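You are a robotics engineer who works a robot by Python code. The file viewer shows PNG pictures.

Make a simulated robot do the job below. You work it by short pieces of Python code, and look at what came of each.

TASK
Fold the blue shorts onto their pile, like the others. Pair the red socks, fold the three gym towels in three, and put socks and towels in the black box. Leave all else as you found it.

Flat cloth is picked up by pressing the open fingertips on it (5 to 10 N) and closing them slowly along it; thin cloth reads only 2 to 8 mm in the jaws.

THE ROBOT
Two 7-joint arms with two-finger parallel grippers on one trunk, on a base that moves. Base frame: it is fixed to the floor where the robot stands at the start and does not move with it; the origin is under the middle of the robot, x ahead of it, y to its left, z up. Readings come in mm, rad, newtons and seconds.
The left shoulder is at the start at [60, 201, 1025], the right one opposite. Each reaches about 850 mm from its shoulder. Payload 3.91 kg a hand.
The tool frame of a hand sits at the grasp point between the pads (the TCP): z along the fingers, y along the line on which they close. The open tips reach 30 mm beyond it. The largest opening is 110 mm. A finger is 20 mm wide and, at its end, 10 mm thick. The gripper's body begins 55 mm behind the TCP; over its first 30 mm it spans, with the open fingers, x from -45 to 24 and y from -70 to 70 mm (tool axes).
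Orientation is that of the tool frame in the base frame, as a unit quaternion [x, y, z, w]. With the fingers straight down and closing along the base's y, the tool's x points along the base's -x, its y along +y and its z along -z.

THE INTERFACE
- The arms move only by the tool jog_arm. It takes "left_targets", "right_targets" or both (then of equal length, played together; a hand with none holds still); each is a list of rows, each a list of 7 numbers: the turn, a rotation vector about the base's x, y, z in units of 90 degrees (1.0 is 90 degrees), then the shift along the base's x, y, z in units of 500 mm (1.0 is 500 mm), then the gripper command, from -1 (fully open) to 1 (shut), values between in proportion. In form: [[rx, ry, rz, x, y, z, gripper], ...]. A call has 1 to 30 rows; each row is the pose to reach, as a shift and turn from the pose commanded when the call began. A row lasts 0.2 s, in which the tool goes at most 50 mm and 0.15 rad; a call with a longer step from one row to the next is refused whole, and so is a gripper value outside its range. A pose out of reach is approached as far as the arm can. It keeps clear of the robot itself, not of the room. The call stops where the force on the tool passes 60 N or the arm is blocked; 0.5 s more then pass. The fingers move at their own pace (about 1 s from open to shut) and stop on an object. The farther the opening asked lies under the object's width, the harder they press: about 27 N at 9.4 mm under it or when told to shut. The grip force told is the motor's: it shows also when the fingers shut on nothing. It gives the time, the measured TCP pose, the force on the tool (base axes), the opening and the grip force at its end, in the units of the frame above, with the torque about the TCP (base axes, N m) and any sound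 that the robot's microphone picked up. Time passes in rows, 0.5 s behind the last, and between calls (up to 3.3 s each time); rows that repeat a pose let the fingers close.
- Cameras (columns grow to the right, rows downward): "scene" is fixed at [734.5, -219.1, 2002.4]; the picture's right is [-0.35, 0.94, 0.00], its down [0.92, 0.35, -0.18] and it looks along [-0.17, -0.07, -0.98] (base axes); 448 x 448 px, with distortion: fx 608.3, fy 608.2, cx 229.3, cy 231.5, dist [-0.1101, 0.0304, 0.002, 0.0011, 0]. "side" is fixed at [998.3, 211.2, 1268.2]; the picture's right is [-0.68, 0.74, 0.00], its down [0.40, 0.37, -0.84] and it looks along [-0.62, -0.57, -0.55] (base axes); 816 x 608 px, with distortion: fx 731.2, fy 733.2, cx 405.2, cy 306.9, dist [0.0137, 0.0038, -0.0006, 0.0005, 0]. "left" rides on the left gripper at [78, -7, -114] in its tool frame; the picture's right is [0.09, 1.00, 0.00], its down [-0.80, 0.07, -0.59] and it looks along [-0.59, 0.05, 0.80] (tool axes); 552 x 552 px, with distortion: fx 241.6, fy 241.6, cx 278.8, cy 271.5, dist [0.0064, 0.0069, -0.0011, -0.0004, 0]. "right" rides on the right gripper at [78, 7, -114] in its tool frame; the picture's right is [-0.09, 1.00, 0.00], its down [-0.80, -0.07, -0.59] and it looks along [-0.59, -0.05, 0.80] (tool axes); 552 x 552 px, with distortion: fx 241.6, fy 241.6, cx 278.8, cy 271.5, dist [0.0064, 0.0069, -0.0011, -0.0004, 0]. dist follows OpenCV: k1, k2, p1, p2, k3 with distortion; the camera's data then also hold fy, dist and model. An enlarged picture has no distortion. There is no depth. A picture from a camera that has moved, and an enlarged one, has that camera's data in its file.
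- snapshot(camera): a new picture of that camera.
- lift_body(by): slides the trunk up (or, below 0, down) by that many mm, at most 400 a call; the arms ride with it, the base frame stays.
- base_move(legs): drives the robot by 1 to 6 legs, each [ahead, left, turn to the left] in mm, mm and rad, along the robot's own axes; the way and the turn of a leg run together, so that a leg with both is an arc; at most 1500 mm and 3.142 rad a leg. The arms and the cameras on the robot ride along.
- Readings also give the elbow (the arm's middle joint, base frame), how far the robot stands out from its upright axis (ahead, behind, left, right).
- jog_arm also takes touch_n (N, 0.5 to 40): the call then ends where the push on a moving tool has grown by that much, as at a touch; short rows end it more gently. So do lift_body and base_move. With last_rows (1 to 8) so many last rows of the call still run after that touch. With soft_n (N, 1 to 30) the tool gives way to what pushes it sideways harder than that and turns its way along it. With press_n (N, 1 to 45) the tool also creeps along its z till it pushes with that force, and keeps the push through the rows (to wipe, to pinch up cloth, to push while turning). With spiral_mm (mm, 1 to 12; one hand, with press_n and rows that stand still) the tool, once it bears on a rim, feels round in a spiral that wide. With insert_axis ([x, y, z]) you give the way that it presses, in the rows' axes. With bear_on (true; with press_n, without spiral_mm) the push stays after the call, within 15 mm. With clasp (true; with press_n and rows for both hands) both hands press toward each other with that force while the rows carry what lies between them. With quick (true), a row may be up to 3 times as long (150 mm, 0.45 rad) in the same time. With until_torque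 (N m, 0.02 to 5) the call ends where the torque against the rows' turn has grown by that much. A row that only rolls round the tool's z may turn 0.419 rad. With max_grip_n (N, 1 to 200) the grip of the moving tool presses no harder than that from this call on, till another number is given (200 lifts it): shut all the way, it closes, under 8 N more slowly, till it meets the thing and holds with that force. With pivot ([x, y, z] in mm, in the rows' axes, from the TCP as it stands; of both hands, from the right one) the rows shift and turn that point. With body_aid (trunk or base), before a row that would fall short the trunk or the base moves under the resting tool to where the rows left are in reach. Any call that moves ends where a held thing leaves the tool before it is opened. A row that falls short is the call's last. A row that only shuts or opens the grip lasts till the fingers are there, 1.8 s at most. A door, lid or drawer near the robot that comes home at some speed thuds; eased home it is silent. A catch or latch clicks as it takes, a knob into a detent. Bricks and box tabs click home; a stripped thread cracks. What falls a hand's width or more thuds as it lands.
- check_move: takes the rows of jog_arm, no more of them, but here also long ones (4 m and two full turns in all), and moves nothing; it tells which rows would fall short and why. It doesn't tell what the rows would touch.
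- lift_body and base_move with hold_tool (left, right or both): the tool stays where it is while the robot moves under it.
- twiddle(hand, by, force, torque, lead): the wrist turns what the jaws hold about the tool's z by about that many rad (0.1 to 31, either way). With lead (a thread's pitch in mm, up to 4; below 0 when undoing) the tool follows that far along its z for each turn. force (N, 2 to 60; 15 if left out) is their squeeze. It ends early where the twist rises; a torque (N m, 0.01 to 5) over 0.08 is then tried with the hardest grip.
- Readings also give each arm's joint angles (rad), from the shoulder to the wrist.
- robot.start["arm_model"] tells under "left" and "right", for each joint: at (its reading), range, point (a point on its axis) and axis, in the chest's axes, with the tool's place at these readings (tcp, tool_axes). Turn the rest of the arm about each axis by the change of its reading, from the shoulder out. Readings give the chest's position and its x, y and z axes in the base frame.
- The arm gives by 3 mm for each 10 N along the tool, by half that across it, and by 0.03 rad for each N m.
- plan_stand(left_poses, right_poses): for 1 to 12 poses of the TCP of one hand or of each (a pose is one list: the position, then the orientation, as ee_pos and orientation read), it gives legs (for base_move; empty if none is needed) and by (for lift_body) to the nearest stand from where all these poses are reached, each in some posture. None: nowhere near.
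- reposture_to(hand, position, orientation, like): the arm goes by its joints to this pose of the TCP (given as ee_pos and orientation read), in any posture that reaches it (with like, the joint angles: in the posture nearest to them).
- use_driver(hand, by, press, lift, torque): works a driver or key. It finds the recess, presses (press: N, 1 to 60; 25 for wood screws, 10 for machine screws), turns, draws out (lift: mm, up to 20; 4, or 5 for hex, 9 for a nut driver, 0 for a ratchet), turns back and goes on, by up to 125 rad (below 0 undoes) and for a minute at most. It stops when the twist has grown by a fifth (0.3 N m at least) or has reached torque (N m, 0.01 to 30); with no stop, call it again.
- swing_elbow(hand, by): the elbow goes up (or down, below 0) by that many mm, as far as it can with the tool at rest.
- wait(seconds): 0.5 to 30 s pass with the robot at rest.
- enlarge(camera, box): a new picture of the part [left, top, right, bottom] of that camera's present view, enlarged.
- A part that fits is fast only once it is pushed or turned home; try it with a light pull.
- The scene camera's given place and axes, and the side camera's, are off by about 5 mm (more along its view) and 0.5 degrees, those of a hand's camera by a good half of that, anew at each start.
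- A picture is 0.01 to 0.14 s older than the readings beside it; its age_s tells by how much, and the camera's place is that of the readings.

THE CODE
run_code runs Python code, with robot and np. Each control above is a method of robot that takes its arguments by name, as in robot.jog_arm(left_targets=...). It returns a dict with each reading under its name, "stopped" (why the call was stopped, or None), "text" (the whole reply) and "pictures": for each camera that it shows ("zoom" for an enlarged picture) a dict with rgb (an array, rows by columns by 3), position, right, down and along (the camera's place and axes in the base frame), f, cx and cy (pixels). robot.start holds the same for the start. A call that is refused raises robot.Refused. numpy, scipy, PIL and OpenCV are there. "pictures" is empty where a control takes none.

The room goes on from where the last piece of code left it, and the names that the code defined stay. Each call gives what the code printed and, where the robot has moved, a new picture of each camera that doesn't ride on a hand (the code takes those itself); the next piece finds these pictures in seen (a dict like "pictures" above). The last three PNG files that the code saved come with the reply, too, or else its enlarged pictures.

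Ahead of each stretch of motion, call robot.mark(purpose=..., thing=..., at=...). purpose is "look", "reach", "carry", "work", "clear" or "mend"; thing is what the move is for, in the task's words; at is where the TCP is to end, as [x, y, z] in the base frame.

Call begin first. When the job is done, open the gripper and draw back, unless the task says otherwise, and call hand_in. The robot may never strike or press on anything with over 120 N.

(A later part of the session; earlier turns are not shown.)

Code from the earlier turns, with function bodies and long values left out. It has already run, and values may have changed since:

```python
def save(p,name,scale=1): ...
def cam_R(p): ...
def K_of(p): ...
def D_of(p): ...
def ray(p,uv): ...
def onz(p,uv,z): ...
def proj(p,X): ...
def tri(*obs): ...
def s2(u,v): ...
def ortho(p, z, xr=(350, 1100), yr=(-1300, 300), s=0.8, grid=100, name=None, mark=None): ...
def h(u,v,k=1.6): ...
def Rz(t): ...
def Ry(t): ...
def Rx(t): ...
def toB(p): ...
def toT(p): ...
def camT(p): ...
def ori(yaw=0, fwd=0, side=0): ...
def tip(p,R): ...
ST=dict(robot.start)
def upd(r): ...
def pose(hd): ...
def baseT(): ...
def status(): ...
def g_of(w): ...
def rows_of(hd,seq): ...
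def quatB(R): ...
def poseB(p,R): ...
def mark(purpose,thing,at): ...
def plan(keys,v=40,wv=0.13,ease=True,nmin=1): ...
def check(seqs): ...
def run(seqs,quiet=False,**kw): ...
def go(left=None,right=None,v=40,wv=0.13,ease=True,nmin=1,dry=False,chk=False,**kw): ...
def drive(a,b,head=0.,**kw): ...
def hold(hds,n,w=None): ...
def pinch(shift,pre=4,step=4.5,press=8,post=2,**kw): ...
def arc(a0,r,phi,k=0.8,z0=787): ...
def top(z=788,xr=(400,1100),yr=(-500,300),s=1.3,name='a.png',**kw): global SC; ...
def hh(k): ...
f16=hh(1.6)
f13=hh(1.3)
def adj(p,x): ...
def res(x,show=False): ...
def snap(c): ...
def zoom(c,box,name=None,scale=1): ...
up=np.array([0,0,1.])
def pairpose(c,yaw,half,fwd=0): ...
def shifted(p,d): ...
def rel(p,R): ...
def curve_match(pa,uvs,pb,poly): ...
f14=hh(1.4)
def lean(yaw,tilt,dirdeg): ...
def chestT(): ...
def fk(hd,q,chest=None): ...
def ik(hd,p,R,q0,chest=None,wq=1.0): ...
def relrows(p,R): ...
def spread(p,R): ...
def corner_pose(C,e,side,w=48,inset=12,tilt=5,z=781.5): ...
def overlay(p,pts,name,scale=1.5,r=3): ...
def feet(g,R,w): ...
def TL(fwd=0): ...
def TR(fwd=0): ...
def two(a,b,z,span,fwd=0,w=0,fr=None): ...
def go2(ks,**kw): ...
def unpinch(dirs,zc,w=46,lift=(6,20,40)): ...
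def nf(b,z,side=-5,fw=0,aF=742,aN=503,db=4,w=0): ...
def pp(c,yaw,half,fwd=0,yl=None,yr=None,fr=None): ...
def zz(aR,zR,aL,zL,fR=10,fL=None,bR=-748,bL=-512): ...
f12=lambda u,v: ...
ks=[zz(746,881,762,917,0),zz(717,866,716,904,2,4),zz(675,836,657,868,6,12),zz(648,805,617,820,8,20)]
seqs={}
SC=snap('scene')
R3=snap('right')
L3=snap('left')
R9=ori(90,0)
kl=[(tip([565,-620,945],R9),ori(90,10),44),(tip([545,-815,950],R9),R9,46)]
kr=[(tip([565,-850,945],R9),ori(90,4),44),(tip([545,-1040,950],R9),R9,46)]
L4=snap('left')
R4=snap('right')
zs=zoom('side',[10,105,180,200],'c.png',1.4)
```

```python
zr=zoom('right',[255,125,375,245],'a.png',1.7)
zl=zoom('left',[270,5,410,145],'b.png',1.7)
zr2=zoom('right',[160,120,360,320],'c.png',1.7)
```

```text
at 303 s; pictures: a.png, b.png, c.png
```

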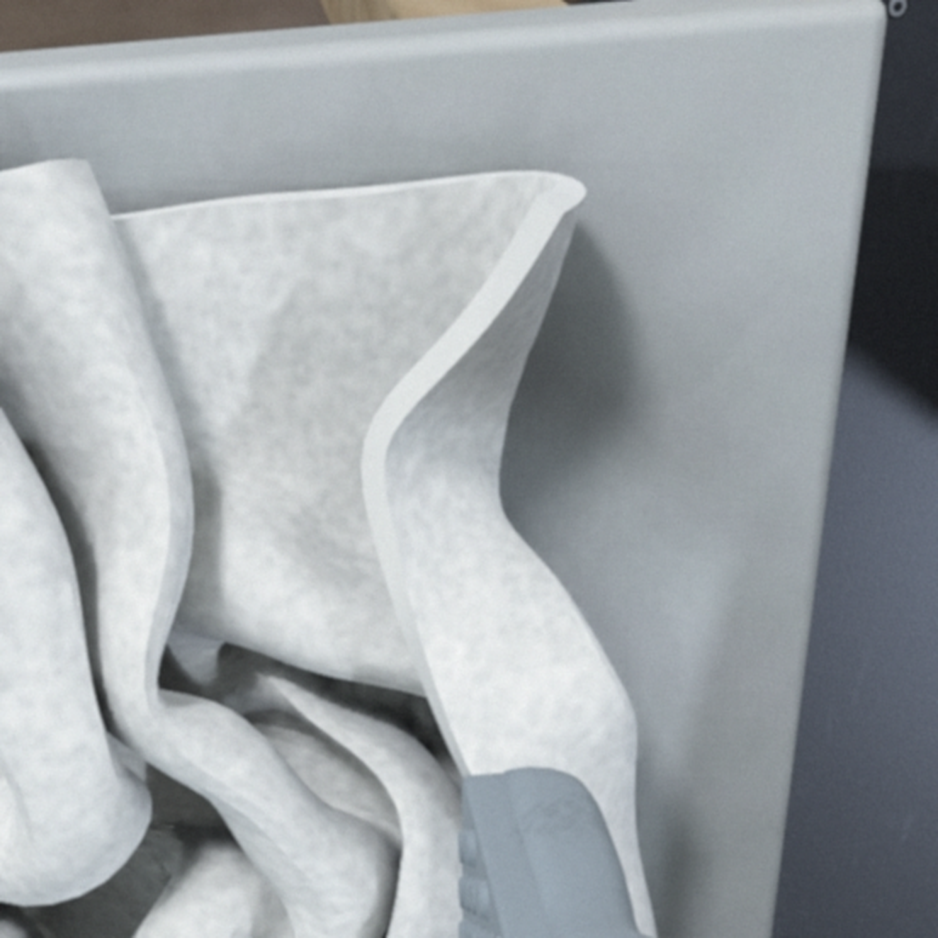

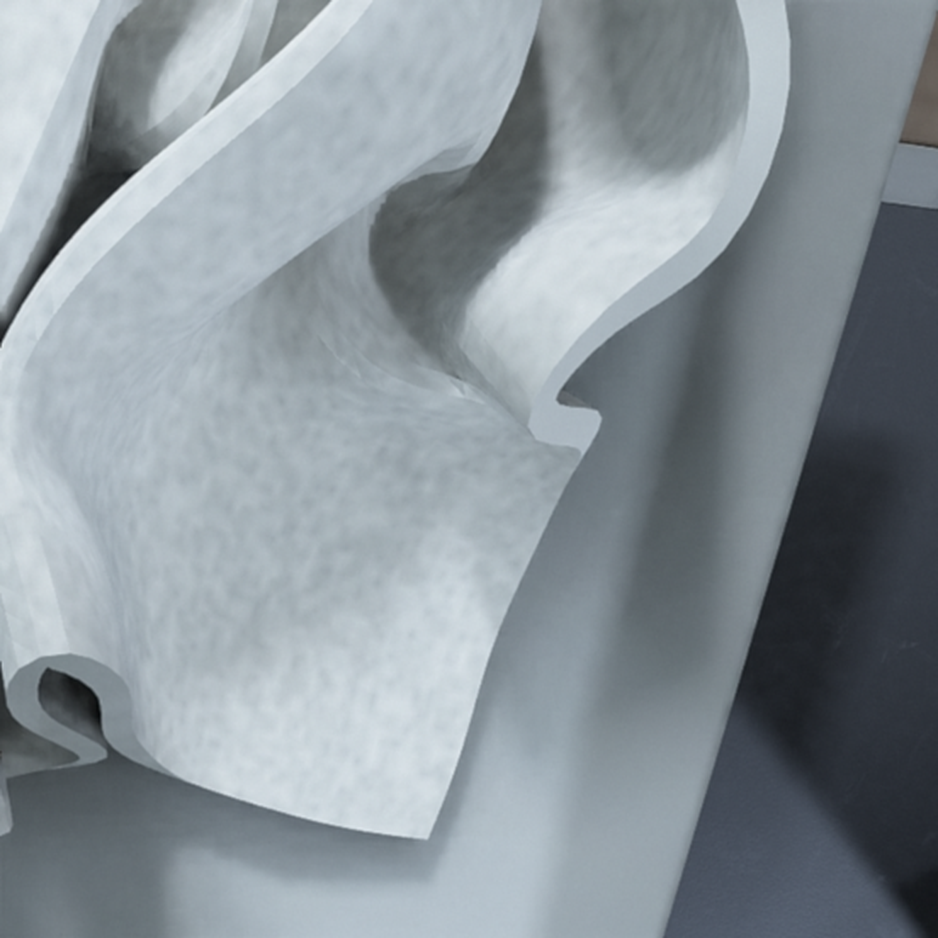

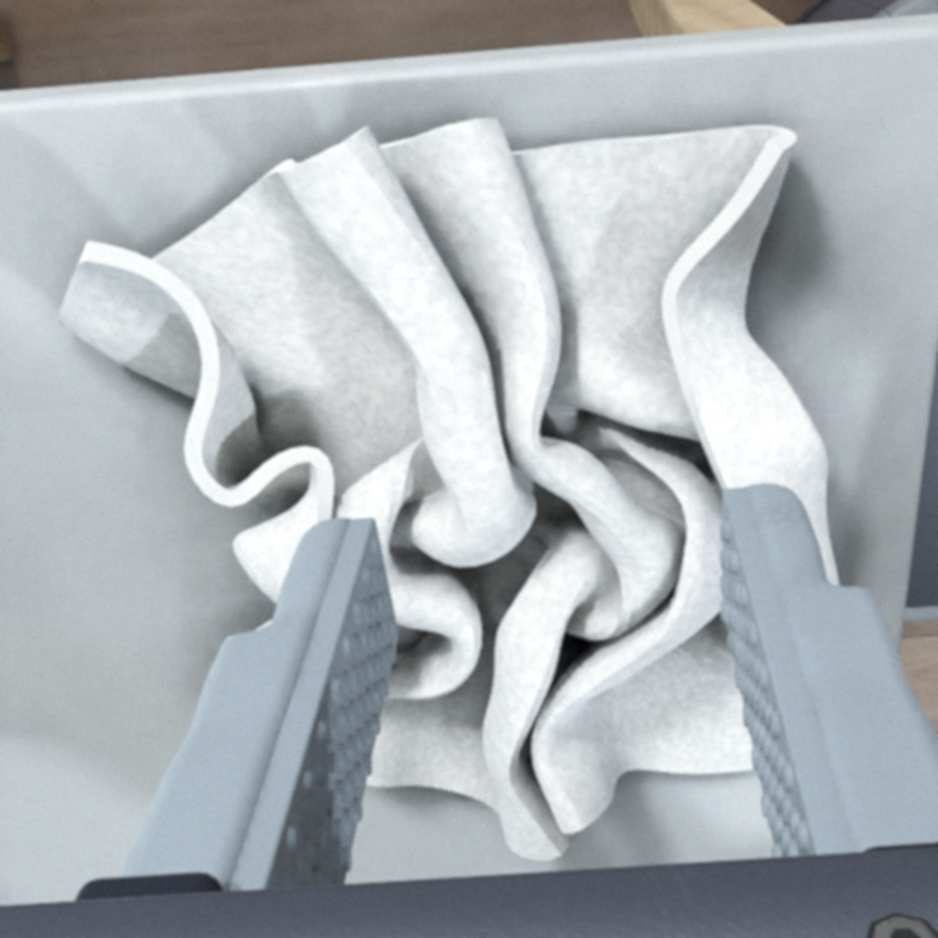

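```python
f17=lambda u,v:((u+0.5)/1.7-0.5,(v+0.5)/1.7-0.5)
print('NR corner',tri((zr,f17(570,187)),(zs,f14(687,200))))
print('NR edge low',tri((zr,f17(430,365)),(zs,f14(657,262))))
print('NR edge 2',tri((zr,f17(378,470)),(zs,f14(690,245))))
print('NL corner',tri((zl,f17(428,838)),(zs,f14(1044,491))))
print('NL kink',tri((zl,f17(583,450)),(zs,f14(930,345))))
print('NL left edge',tri((zl,f17(200,787)),(zs,f14(875,519))))
print('NL near edge',tri((zl,f17(490,660)),(zs,f14(1005,450))))
print('loop top',tri((zl,f17(60,660)),(zs,f14(733,345))))
print('table corner',onz(zr,f17(880,8),779),onz(zr,f17(5,75),779),onz(zr,f17(770,930),779))
print('right long edge',onz(zr,[f17(120,216),f17(350,190),f17(480,176)],784))
ortho(zr,810,xr=(440,600),yr=(-1100,-940),s=5,grid=20,name='a.png');ortho(zl,788,xr=(440,600),yr=(-980,-820),s=5,grid=20,name='b.png')
```

```text
NR corner (array([  491.7, -1067.5,   807.4]), [0.4, 0.4])
NR edge low (array([  510.9, -1044.3,   800.5]), [1.1, 1.1])
NR edge 2 (array([  513. , -1029.8,   807.7]), [5.5, 5.5])
NL corner (array([ 490.1, -861.2,  784.1]), [0.7, 0.7])
NL kink (array([ 488.4, -911.8,  809.7]), [4.3, 4.3])
NL left edge (array([ 530.9, -865.8,  786.7]), [2.7, 2.7])
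NL near edge (array([ 487.3, -886.3,  787.1]), [1.4, 1.4])
loop top (array([ 552.9, -881.9,  832.8]), [0.6, 0.6])
table corner [  443.7 -1082.1   779. ] [  569.4 -1083.8   779. ] [ 444.4 -931.1  779. ]
right long edge [[  554.3 -1064.7   784. ]
 [  520.  -1065.5   784. ]
 [  500.8 -1065.8   784. ]]
at 303 s; pictures: a.png, b.png
```

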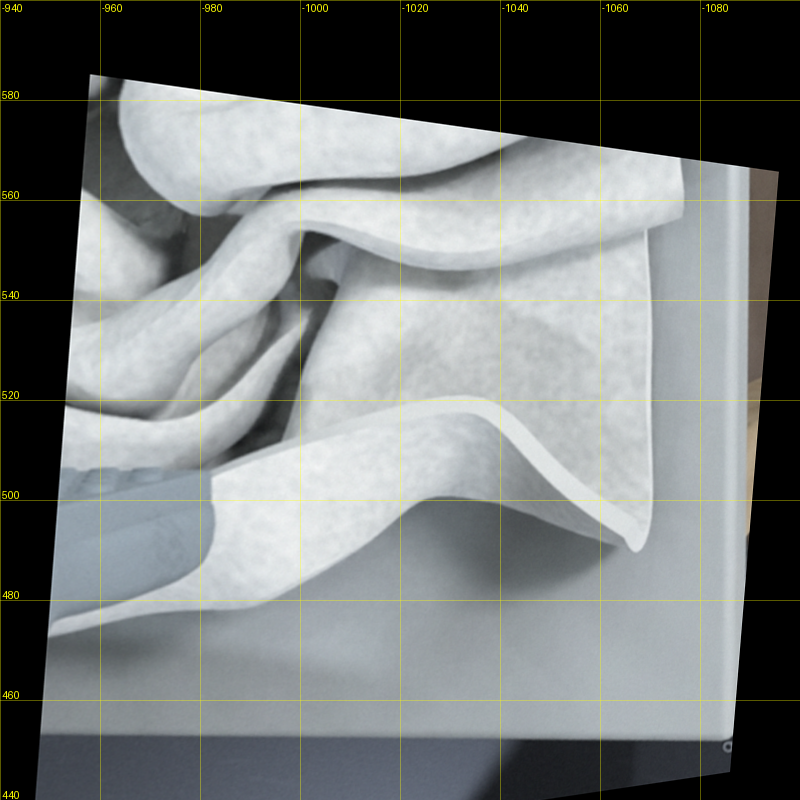

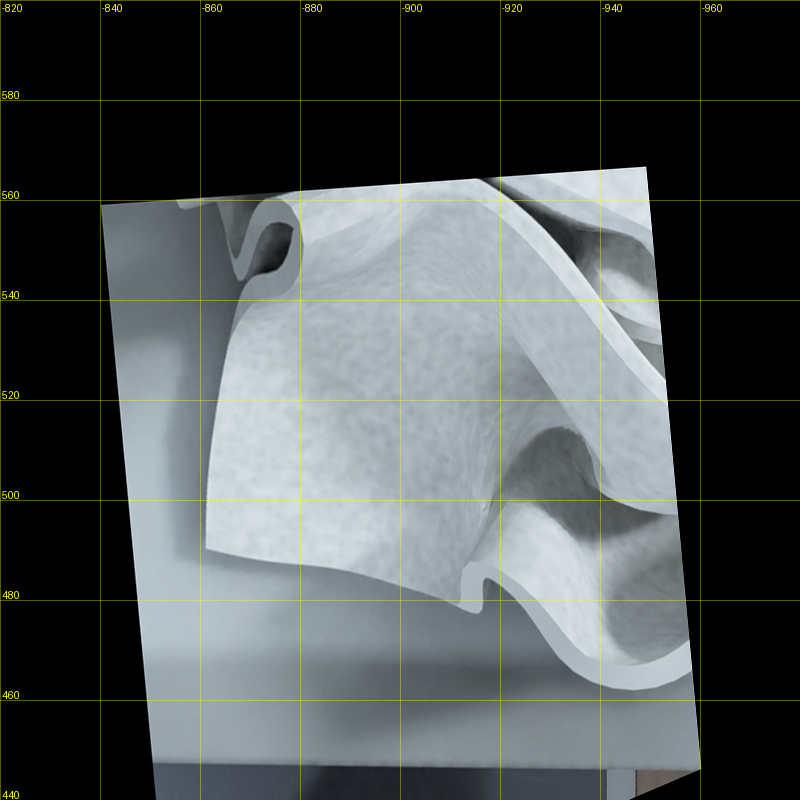

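```python
RW=ori(68,0,12);LW=ori(90,5,-2)
gR=np.array([501,-1055.,786.5]);gL=np.array([503.5,-874.,781.5])
kl=[(tip(gL+[8,12,80],LW),LW,40),(tip(gL+up*22,LW),LW,40)]
kr=[(tip(gR+[8,-8,90],RW),RW,40),(tip(gR-RW[:,2]*38,RW),RW,40)]
q=go(left=kl+[(tip(gL,LW),LW,40)],right=kr+[(tip(gR,RW),RW,40)],dry=True)
overlay(zr,feet(gR,RW,40),'a.png',1.5);overlay(zl,feet(gL,LW,40),'b.png',1.5)
```

```text
check 7 rows: every row is in reach
at 303 s; pictures: scene, side, a.png, b.png
```

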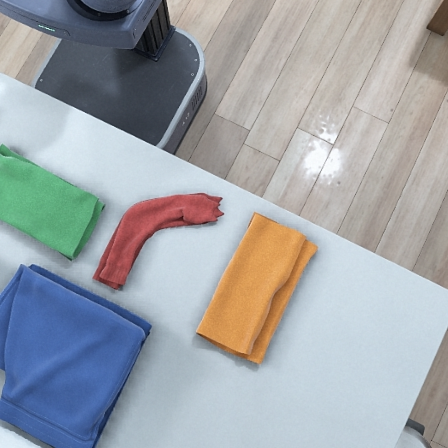

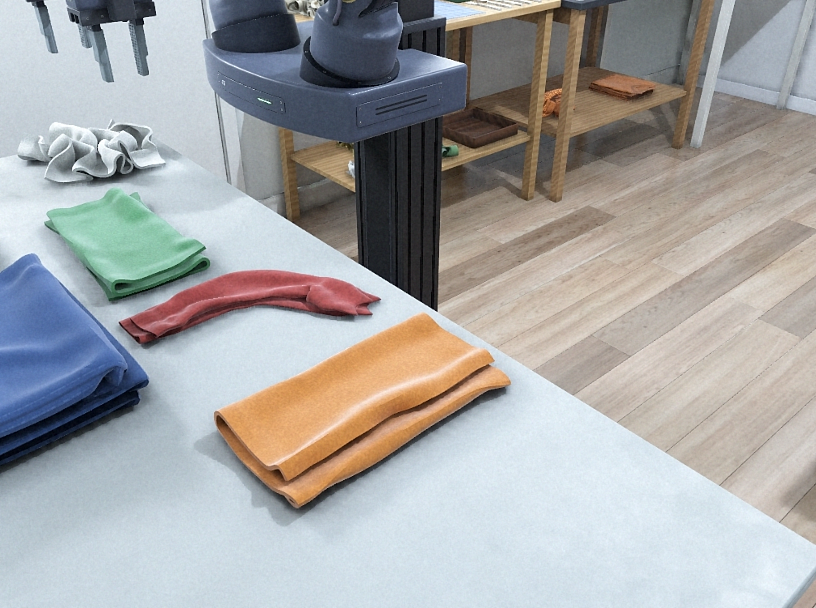

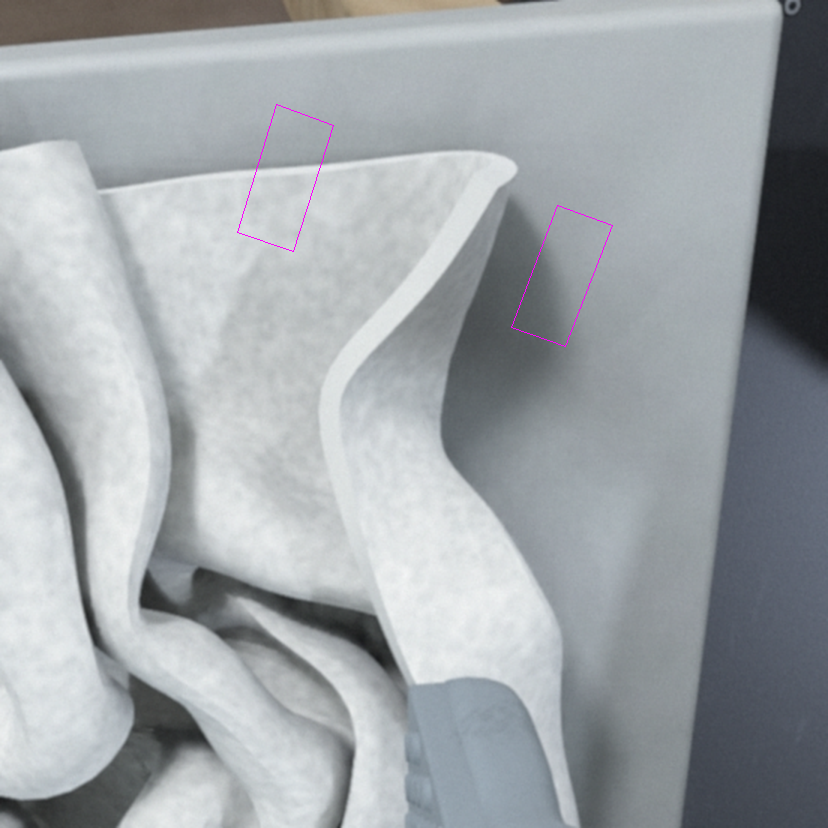

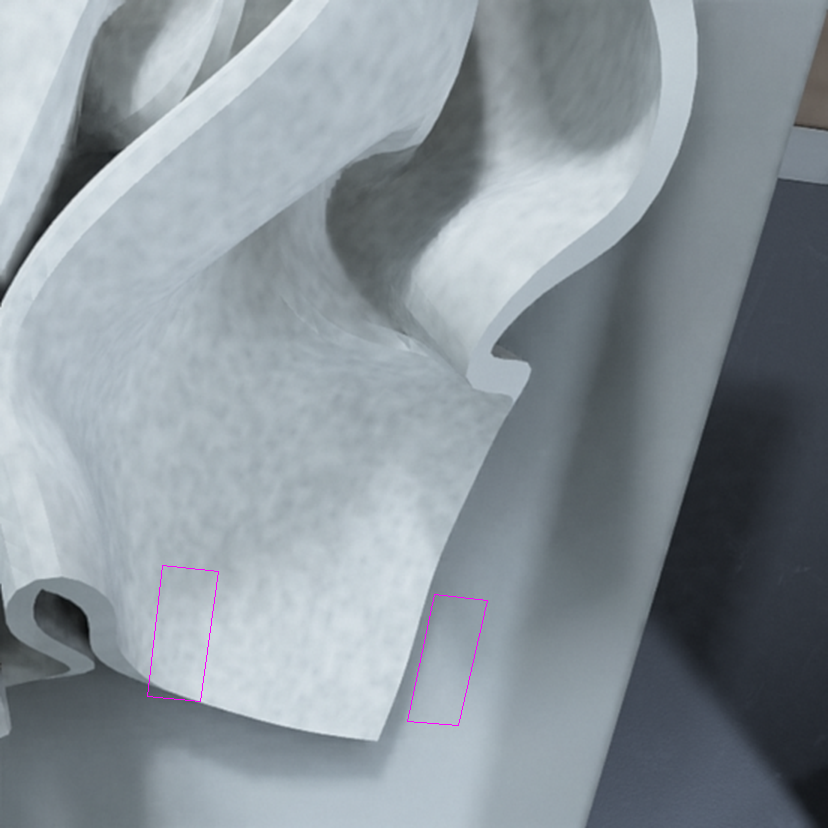

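```python
gL=np.array([502.5,-875.5,781.5]);gR=np.array([500.5,-1054.,786.5])
kl=[(tip(gL+[8,12,80],LW),LW,40),(tip(gL+up*20,LW),LW,40)]
kr=[(tip(gR+[8,-8,90],RW),RW,40),(tip(gR-RW[:,2]*30,RW),RW,40)]
mark('reach','gym towels',tip(gL,LW))
go(left=kl,right=kr,v=30)
L3=snap('left');R3=snap('right');overlay(L3,feet(gL,LW,40),'a.png');overlay(R3,feet(gR,RW,40),'b.png')
```

```text
note: ["left joints allow a turn about the tool's z of: [6.283, -1.571]", "right joints allow a turn about the tool's z of: [5.585, -2.443]"]
t 304.6 stopped None base [ 171. -809.] 0.002 chest z 1095.6
  left tcp [ 499.4 -874.5  830.6] tip [ 501.9 -875.6  800.7] z [0.08, -0.04, -1.0] y [-1.0, 0.0, -0.08] w 40.7 F [-0.5 -0.6  0. ] gf 0.1 q [-1.25, 1.22, -0.62, 1.95, 0.91, 0.42, 1.6] elb [329.0, -852.0, 1308.0]
  right tcp [  500.6 -1066.4   844.4] tip [  500.6 -1060.    815.1] z [0.0, 0.21, -0.98] y [-0.93, 0.37, 0.08] w 40.7 F [-0.1 -0.1  0.1] gf 0.0 q [0.34, 0.59, -0.05, 2.22, -0.34, 0.3, -1.24] elb [406.0, -1166.0, 1338.0]
at 305 s; pictures: scene, side, a.png, b.png
```

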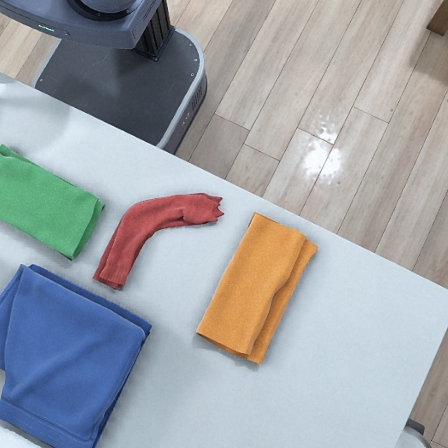

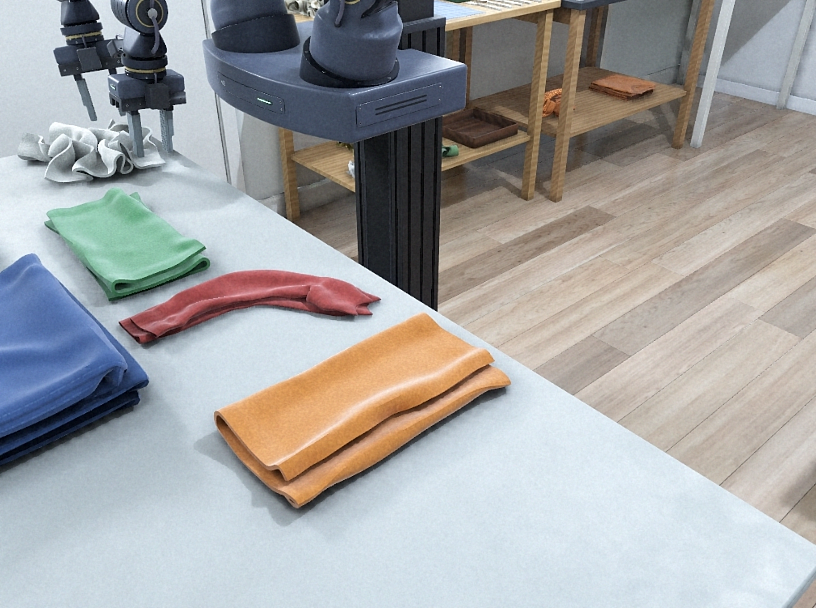

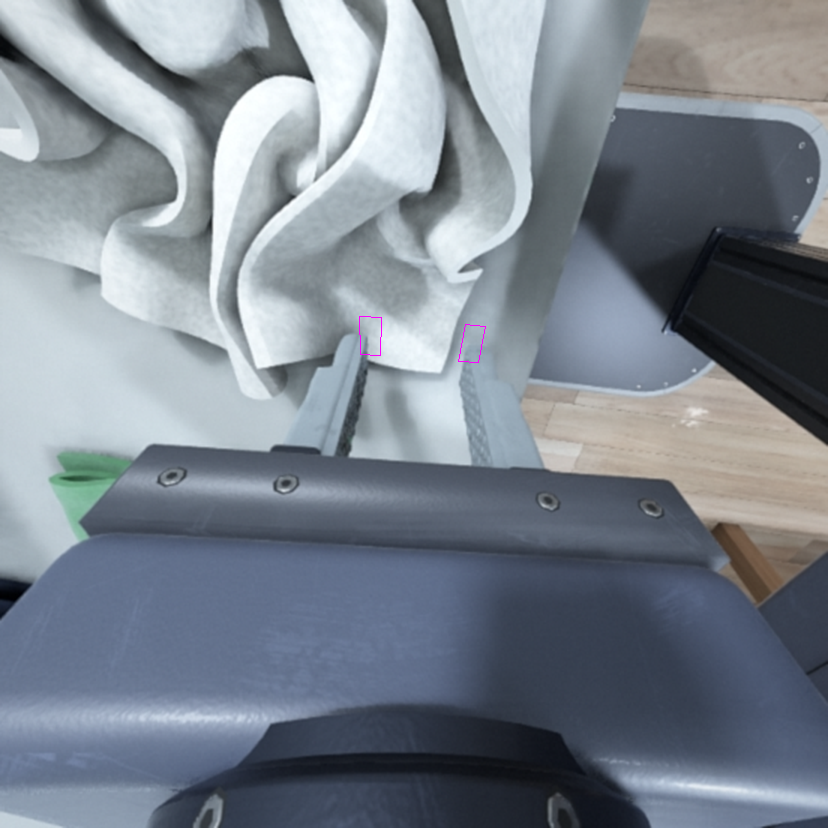

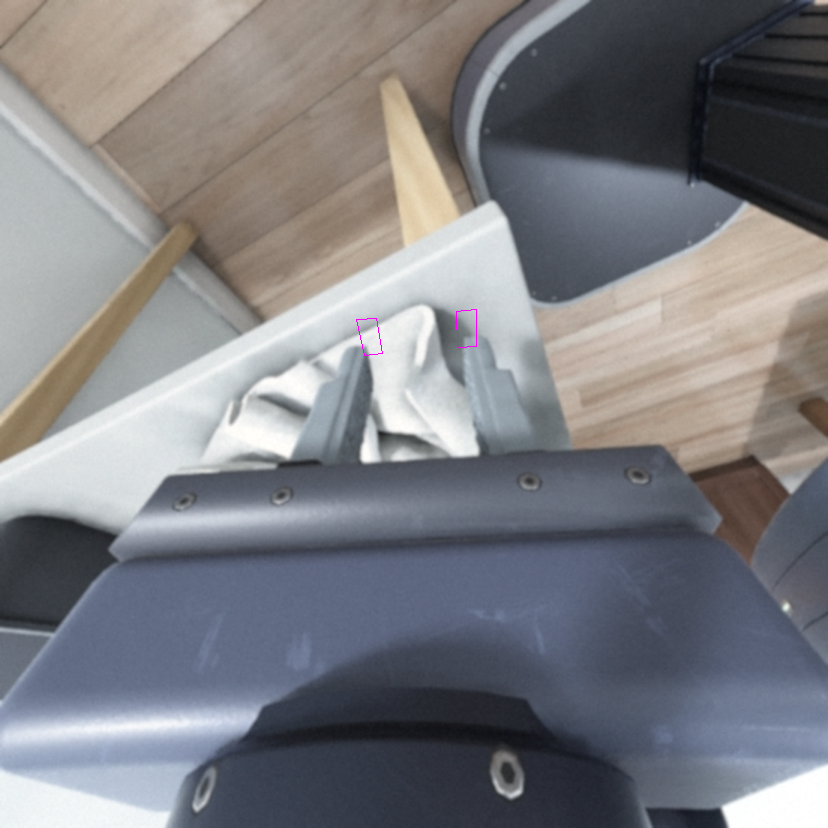

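```python
gR=np.array([500.5,-1054.5,787.5])
go(left=[(tip(gL+up*3,LW),LW,40)],right=[(tip(gR,RW),RW,40)],v=11,quiet=True)
run({'right':[(tip(gR,RW),RW,0)]},quiet=True)
pinch({'left':[15,0,0]},pre=4,step=5,press=7)
zl=zoom('left',[170,130,390,350],'a.png',1.3);zr=zoom('right',[170,130,390,350],'b.png',1.3)
```

```text
note: ["left joints allow a turn about the tool's z of: [6.283, -1.571]", "right joints allow a turn about the tool's z of: [5.76, -2.618]"]
  note: ["right joints allow a turn about the tool's z of: [5.76, -2.618]"]
  note: ["left joints allow a turn about the tool's z of: [6.283, -1.571]"]
t 309.7 stopped None base [ 171. -809.] 0.002 chest z 1095.6
  left tcp [ 515.1 -875.2  812.2] tip [ 517.9 -876.3  782.3] z [0.09, -0.04, -1.0] y [-1.0, -0.0, -0.09] w 4.4 F [-1.9  0.2  6.1] gf 26.7 q [-1.19, 1.27, -0.6, 1.9, 0.92, 0.39, 1.57] elb [351.0, -854.0, 1293.0]
  right tcp [  501.  -1059.9   817. ] tip [  501.1 -1053.8   787.6] z [0.0, 0.2, -0.98] y [-0.93, 0.37, 0.07] w 3.0 F [-0.4 -0.   0.8] gf 27.2 q [0.3, 0.69, -0.1, 2.2, -0.36, 0.2, -1.21] elb [435.0, -1161.0, 1318.0]
at 310 s; pictures: scene, side, a.png, b.png
```

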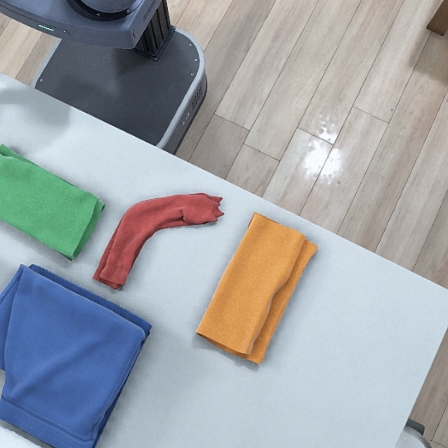

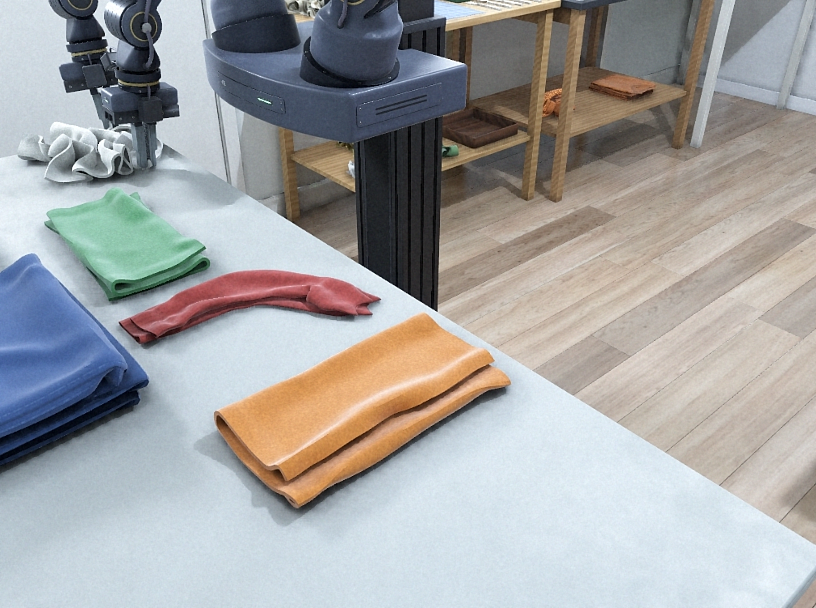

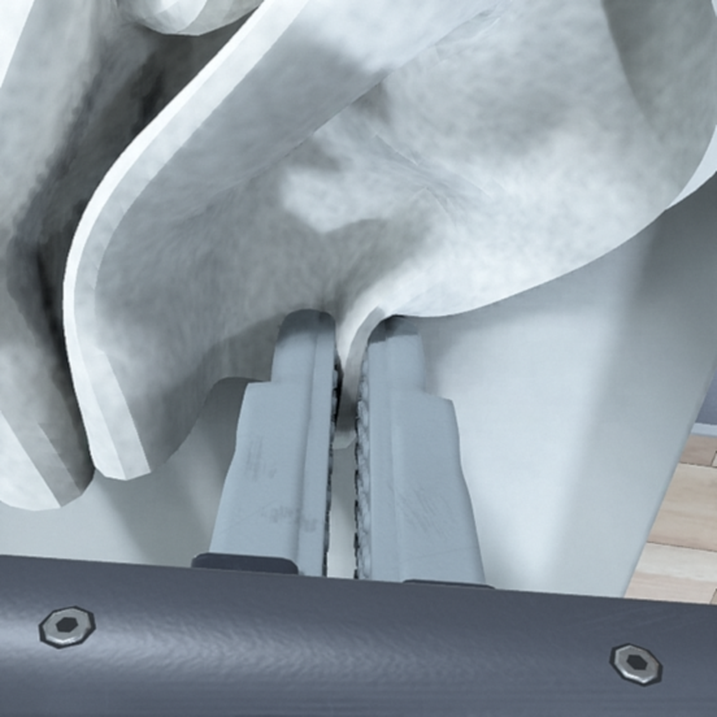

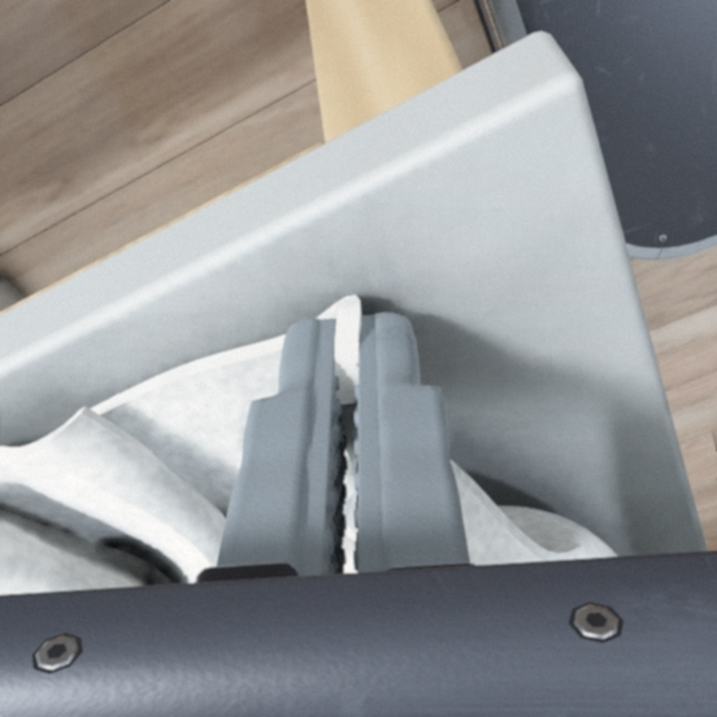

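```python
def zw(aR,zR,aL,zL,fR=10,fL=None,bR=-1048,bL=-810,sR=10,sL=-8,yR=90):
    Rl=ori(90,fR if fL is None else fL,sL);Rr=ori(yR,fR,sR)
    return (tip([aL,bL,zL],Rl),Rl,0),(tip([aR,bR,zR],Rr),Rr,0)
ks=[zw(508,850,518,848,3,5,-1052,-850,12,-4,78),zw(560,980,562,980,6,6,-1048,-822,11,-7,90),zw(635,1120,635,1120,10,10,-1046,-816),zw(688,1210,688,1210,12,12,-1046,-813)]
q=go2(ks+[zw(510,1010,510,1010),zw(735,925,735,925,0),zw(580,798,580,798,15)],dry=True)
mark('work','gym towels',ks[-1][1][0])
go2(ks,v=28)
L3=snap('left');R3=snap('right');save(L3,'a.png',1.3);save(R3,'b.png',1.3);za=zoom('side',[0,0,300,225],'c.png',1.3)
```

```text
check 40 rows: every row is in reach
  note: ["left joints allow a turn about the tool's z of: [5.236, -1.396]", "right joints allow a turn about the tool's z of: [4.538, -1.745]"]
t 313.8 stopped None base [ 171. -809.] 0.002 chest z 1095.5
  left tcp [ 682.5 -808.7 1236.5] tip [ 688.5 -812.7 1207.4] z [0.2, -0.13, -0.97] y [-0.98, -0.03, -0.2] w 4.1 F [-0.4 -0.5 -0.7] gf 27.2 q [-1.12, 0.78, -1.12, 1.07, 0.44, 1.48, 1.76] elb [334.0, -729.0, 1394.0]
  right tcp [  682.3 -1051.5  1238.2] tip [  688.3 -1046.5  1209.2] z [0.2, 0.17, -0.97] y [-0.98, 0.03, -0.2] w 3.0 F [-0.2  0.1 -0.1] gf 27.2 q [0.1, 0.31, 0.31, 1.19, -0.3, 1.48, -1.4] elb [333.0, -1131.0, 1394.0]
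at 316 s; pictures: scene, side, a.png, b.png, c.png
```

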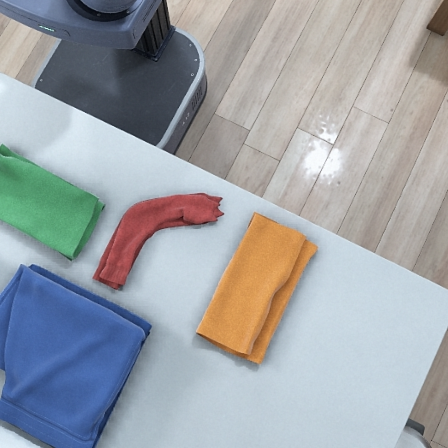

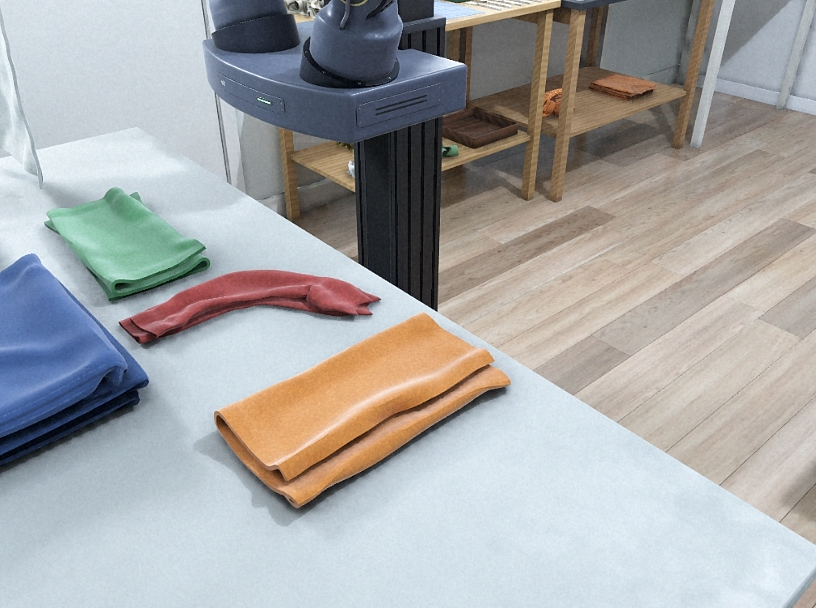

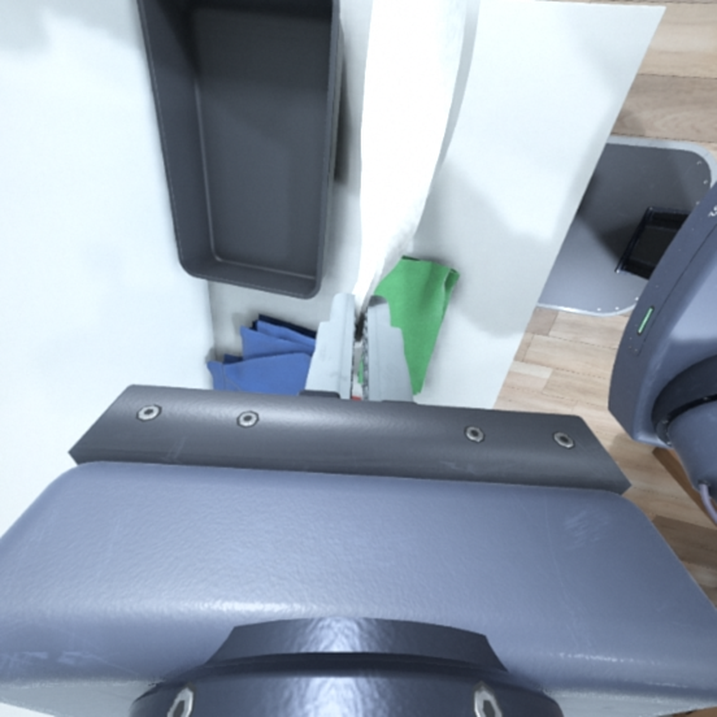

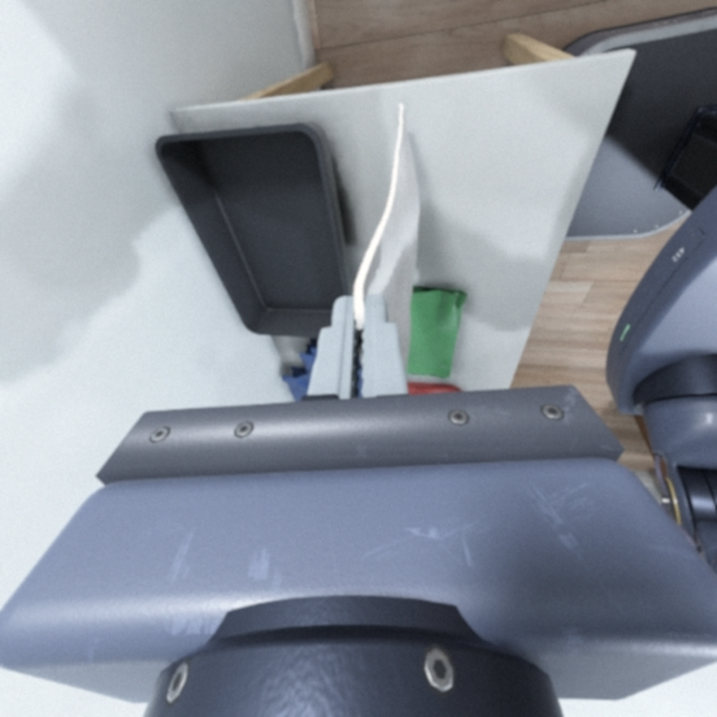

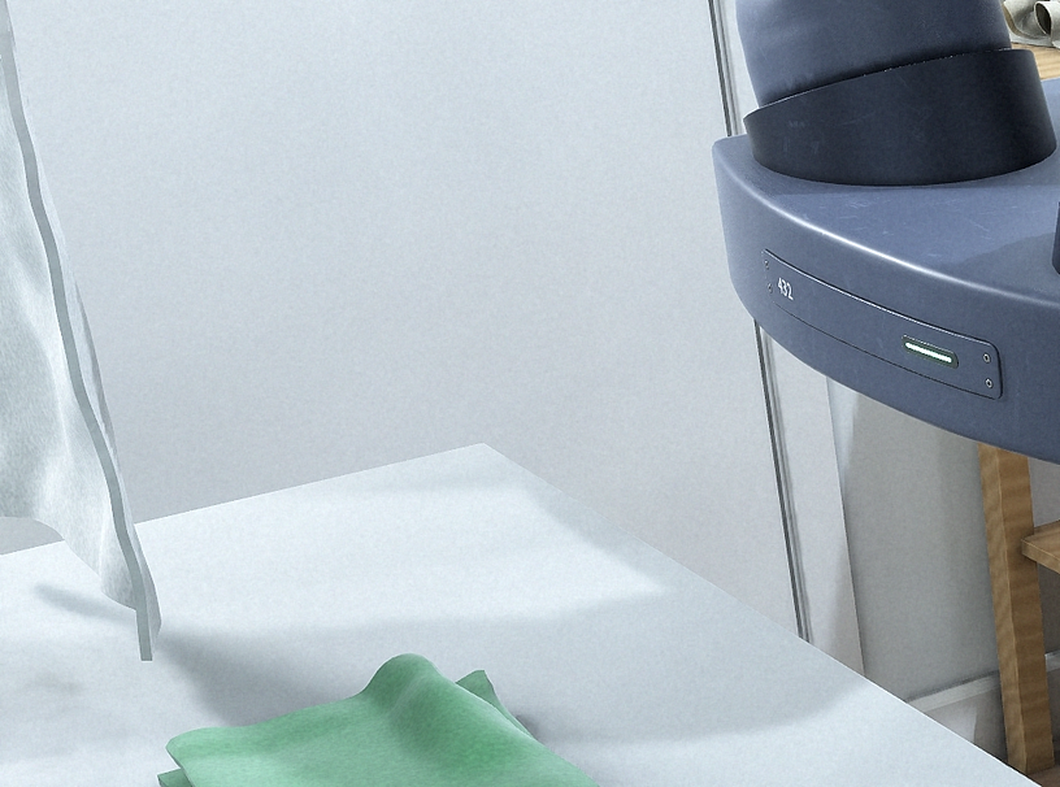

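```python
zr=zoom('right',[220,60,400,240],'a.png',1.6);zl=zoom('left',[200,0,440,240],'b.png',1.6)
o=np.array(za['position']);d=ray(za,f13(147,660))[0]
for t in np.arange(1100,1260,20):
    X=o+d*t;print(X.round(),(proj(zr,X)[0]*1.6).round(),(proj(zl,X)[0]*1.6).round())
```

```text
[ 738. -686.  868.] [394. 992.] [290. 860.]
[ 734. -704.  861.] [402. 960.] [303. 828.]
[ 730. -722.  853.] [410. 926.] [316. 796.]
[ 726. -740.  846.] [417. 892.] [330. 763.]
[ 721. -758.  839.] [426. 856.] [343. 730.]
[ 717. -776.  831.] [434. 819.] [357. 697.]
[ 713. -794.  824.] [443. 782.] [370. 663.]
[ 709. -813.  817.] [451. 743.] [384. 629.]
at 318 s; pictures: a.png, b.png
```

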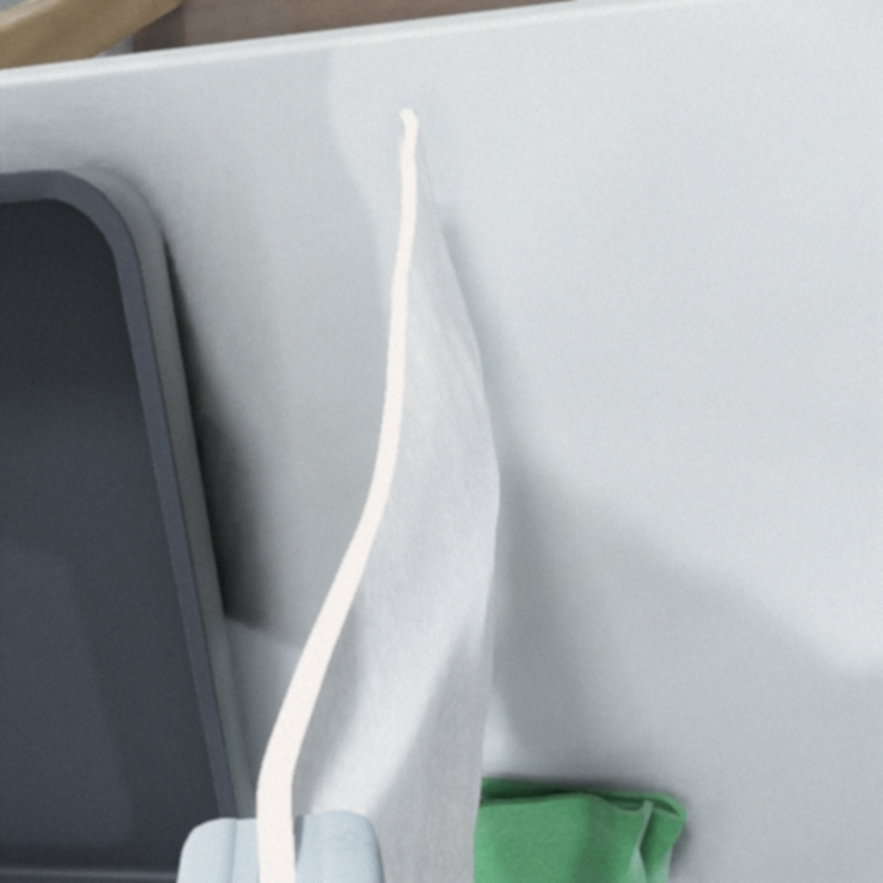

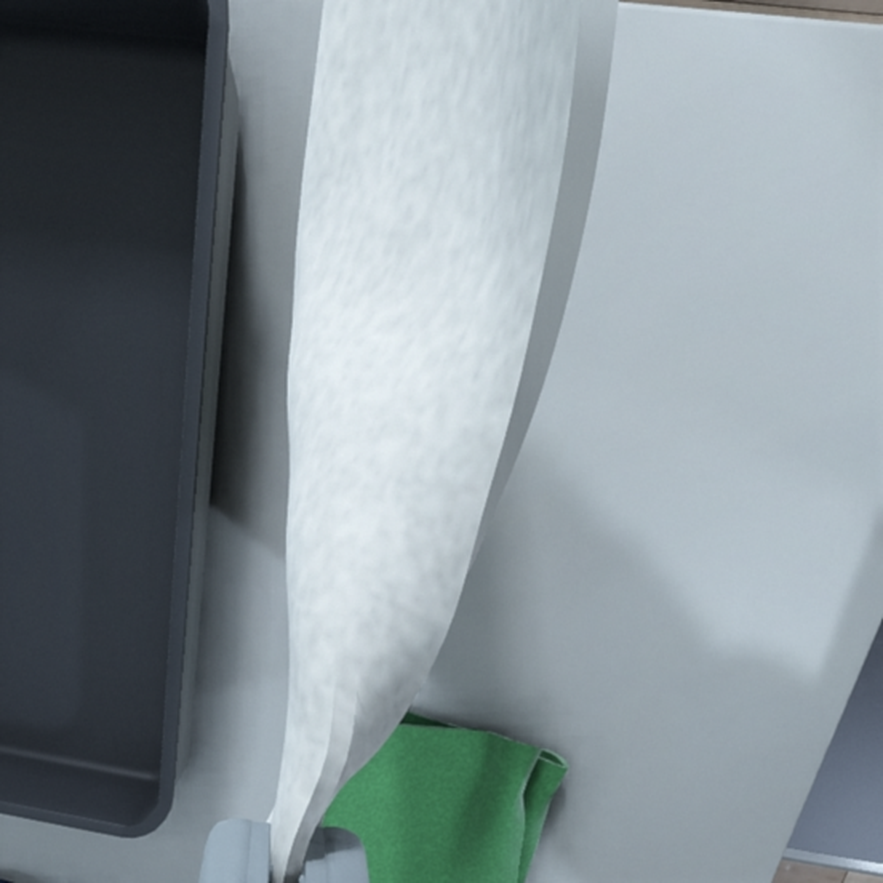

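```python
print(onz(zr,f16(407,112),818),onz(zr,f16(407,112),808))
kw=dict(bR=-1049,bL=-808,sR=9,sL=-7)
ks=[zw(674,1176,674,1176,13,**kw),zw(640,1140,640,1140,13,**kw),zw(572,1075,572,1075,12,**kw),zw(510,1014,510,1014,10,**kw)]
go2(ks,v=20)
za=zoom('side',[0,0,300,225],'a.png',1.3);R3=snap('right');L3=snap('left')
ortho(R3,783,xr=(430,780),yr=(-1110,-760),s=2.4,grid=50,name='b.png');ortho(L3,783,xr=(430,780),yr=(-1110,-760),s=2.4,grid=50,name='c.png')
```

```text
[  717.9 -1068.4   818. ] [  719.2 -1066.8   808. ]
  note: ["left joints allow a turn about the tool's z of: [5.76, -0.349]", "right joints allow a turn about the tool's z of: [4.538, -1.396]"]
t 320.9 stopped None base [ 171. -809.] 0.002 chest z 1095.3
  left tcp [ 503.3 -804.1 1043.3] tip [ 508.9 -807.8 1014. ] z [0.18, -0.12, -0.98] y [-0.98, -0.02, -0.18] w 4.1 F [-0.4 -0.8 -0.6] gf 27.4 q [-1.65, 0.67, -1.19, 2.09, 0.47, 0.78, 1.77] elb [213.0, -713.0, 1416.0]
  right tcp [  503.9 -1053.4  1043.9] tip [  509.2 -1048.7  1014.8] z [0.18, 0.16, -0.97] y [-0.98, 0.03, -0.18] w 3.0 F [-0.   0.1  0. ] gf 26.7 q [0.27, -0.07, 0.18, 2.22, -0.22, 0.8, -1.53] elb [207.0, -1122.0, 1414.0]
at 322 s; pictures: scene, side, a.png, b.png, c.png
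```

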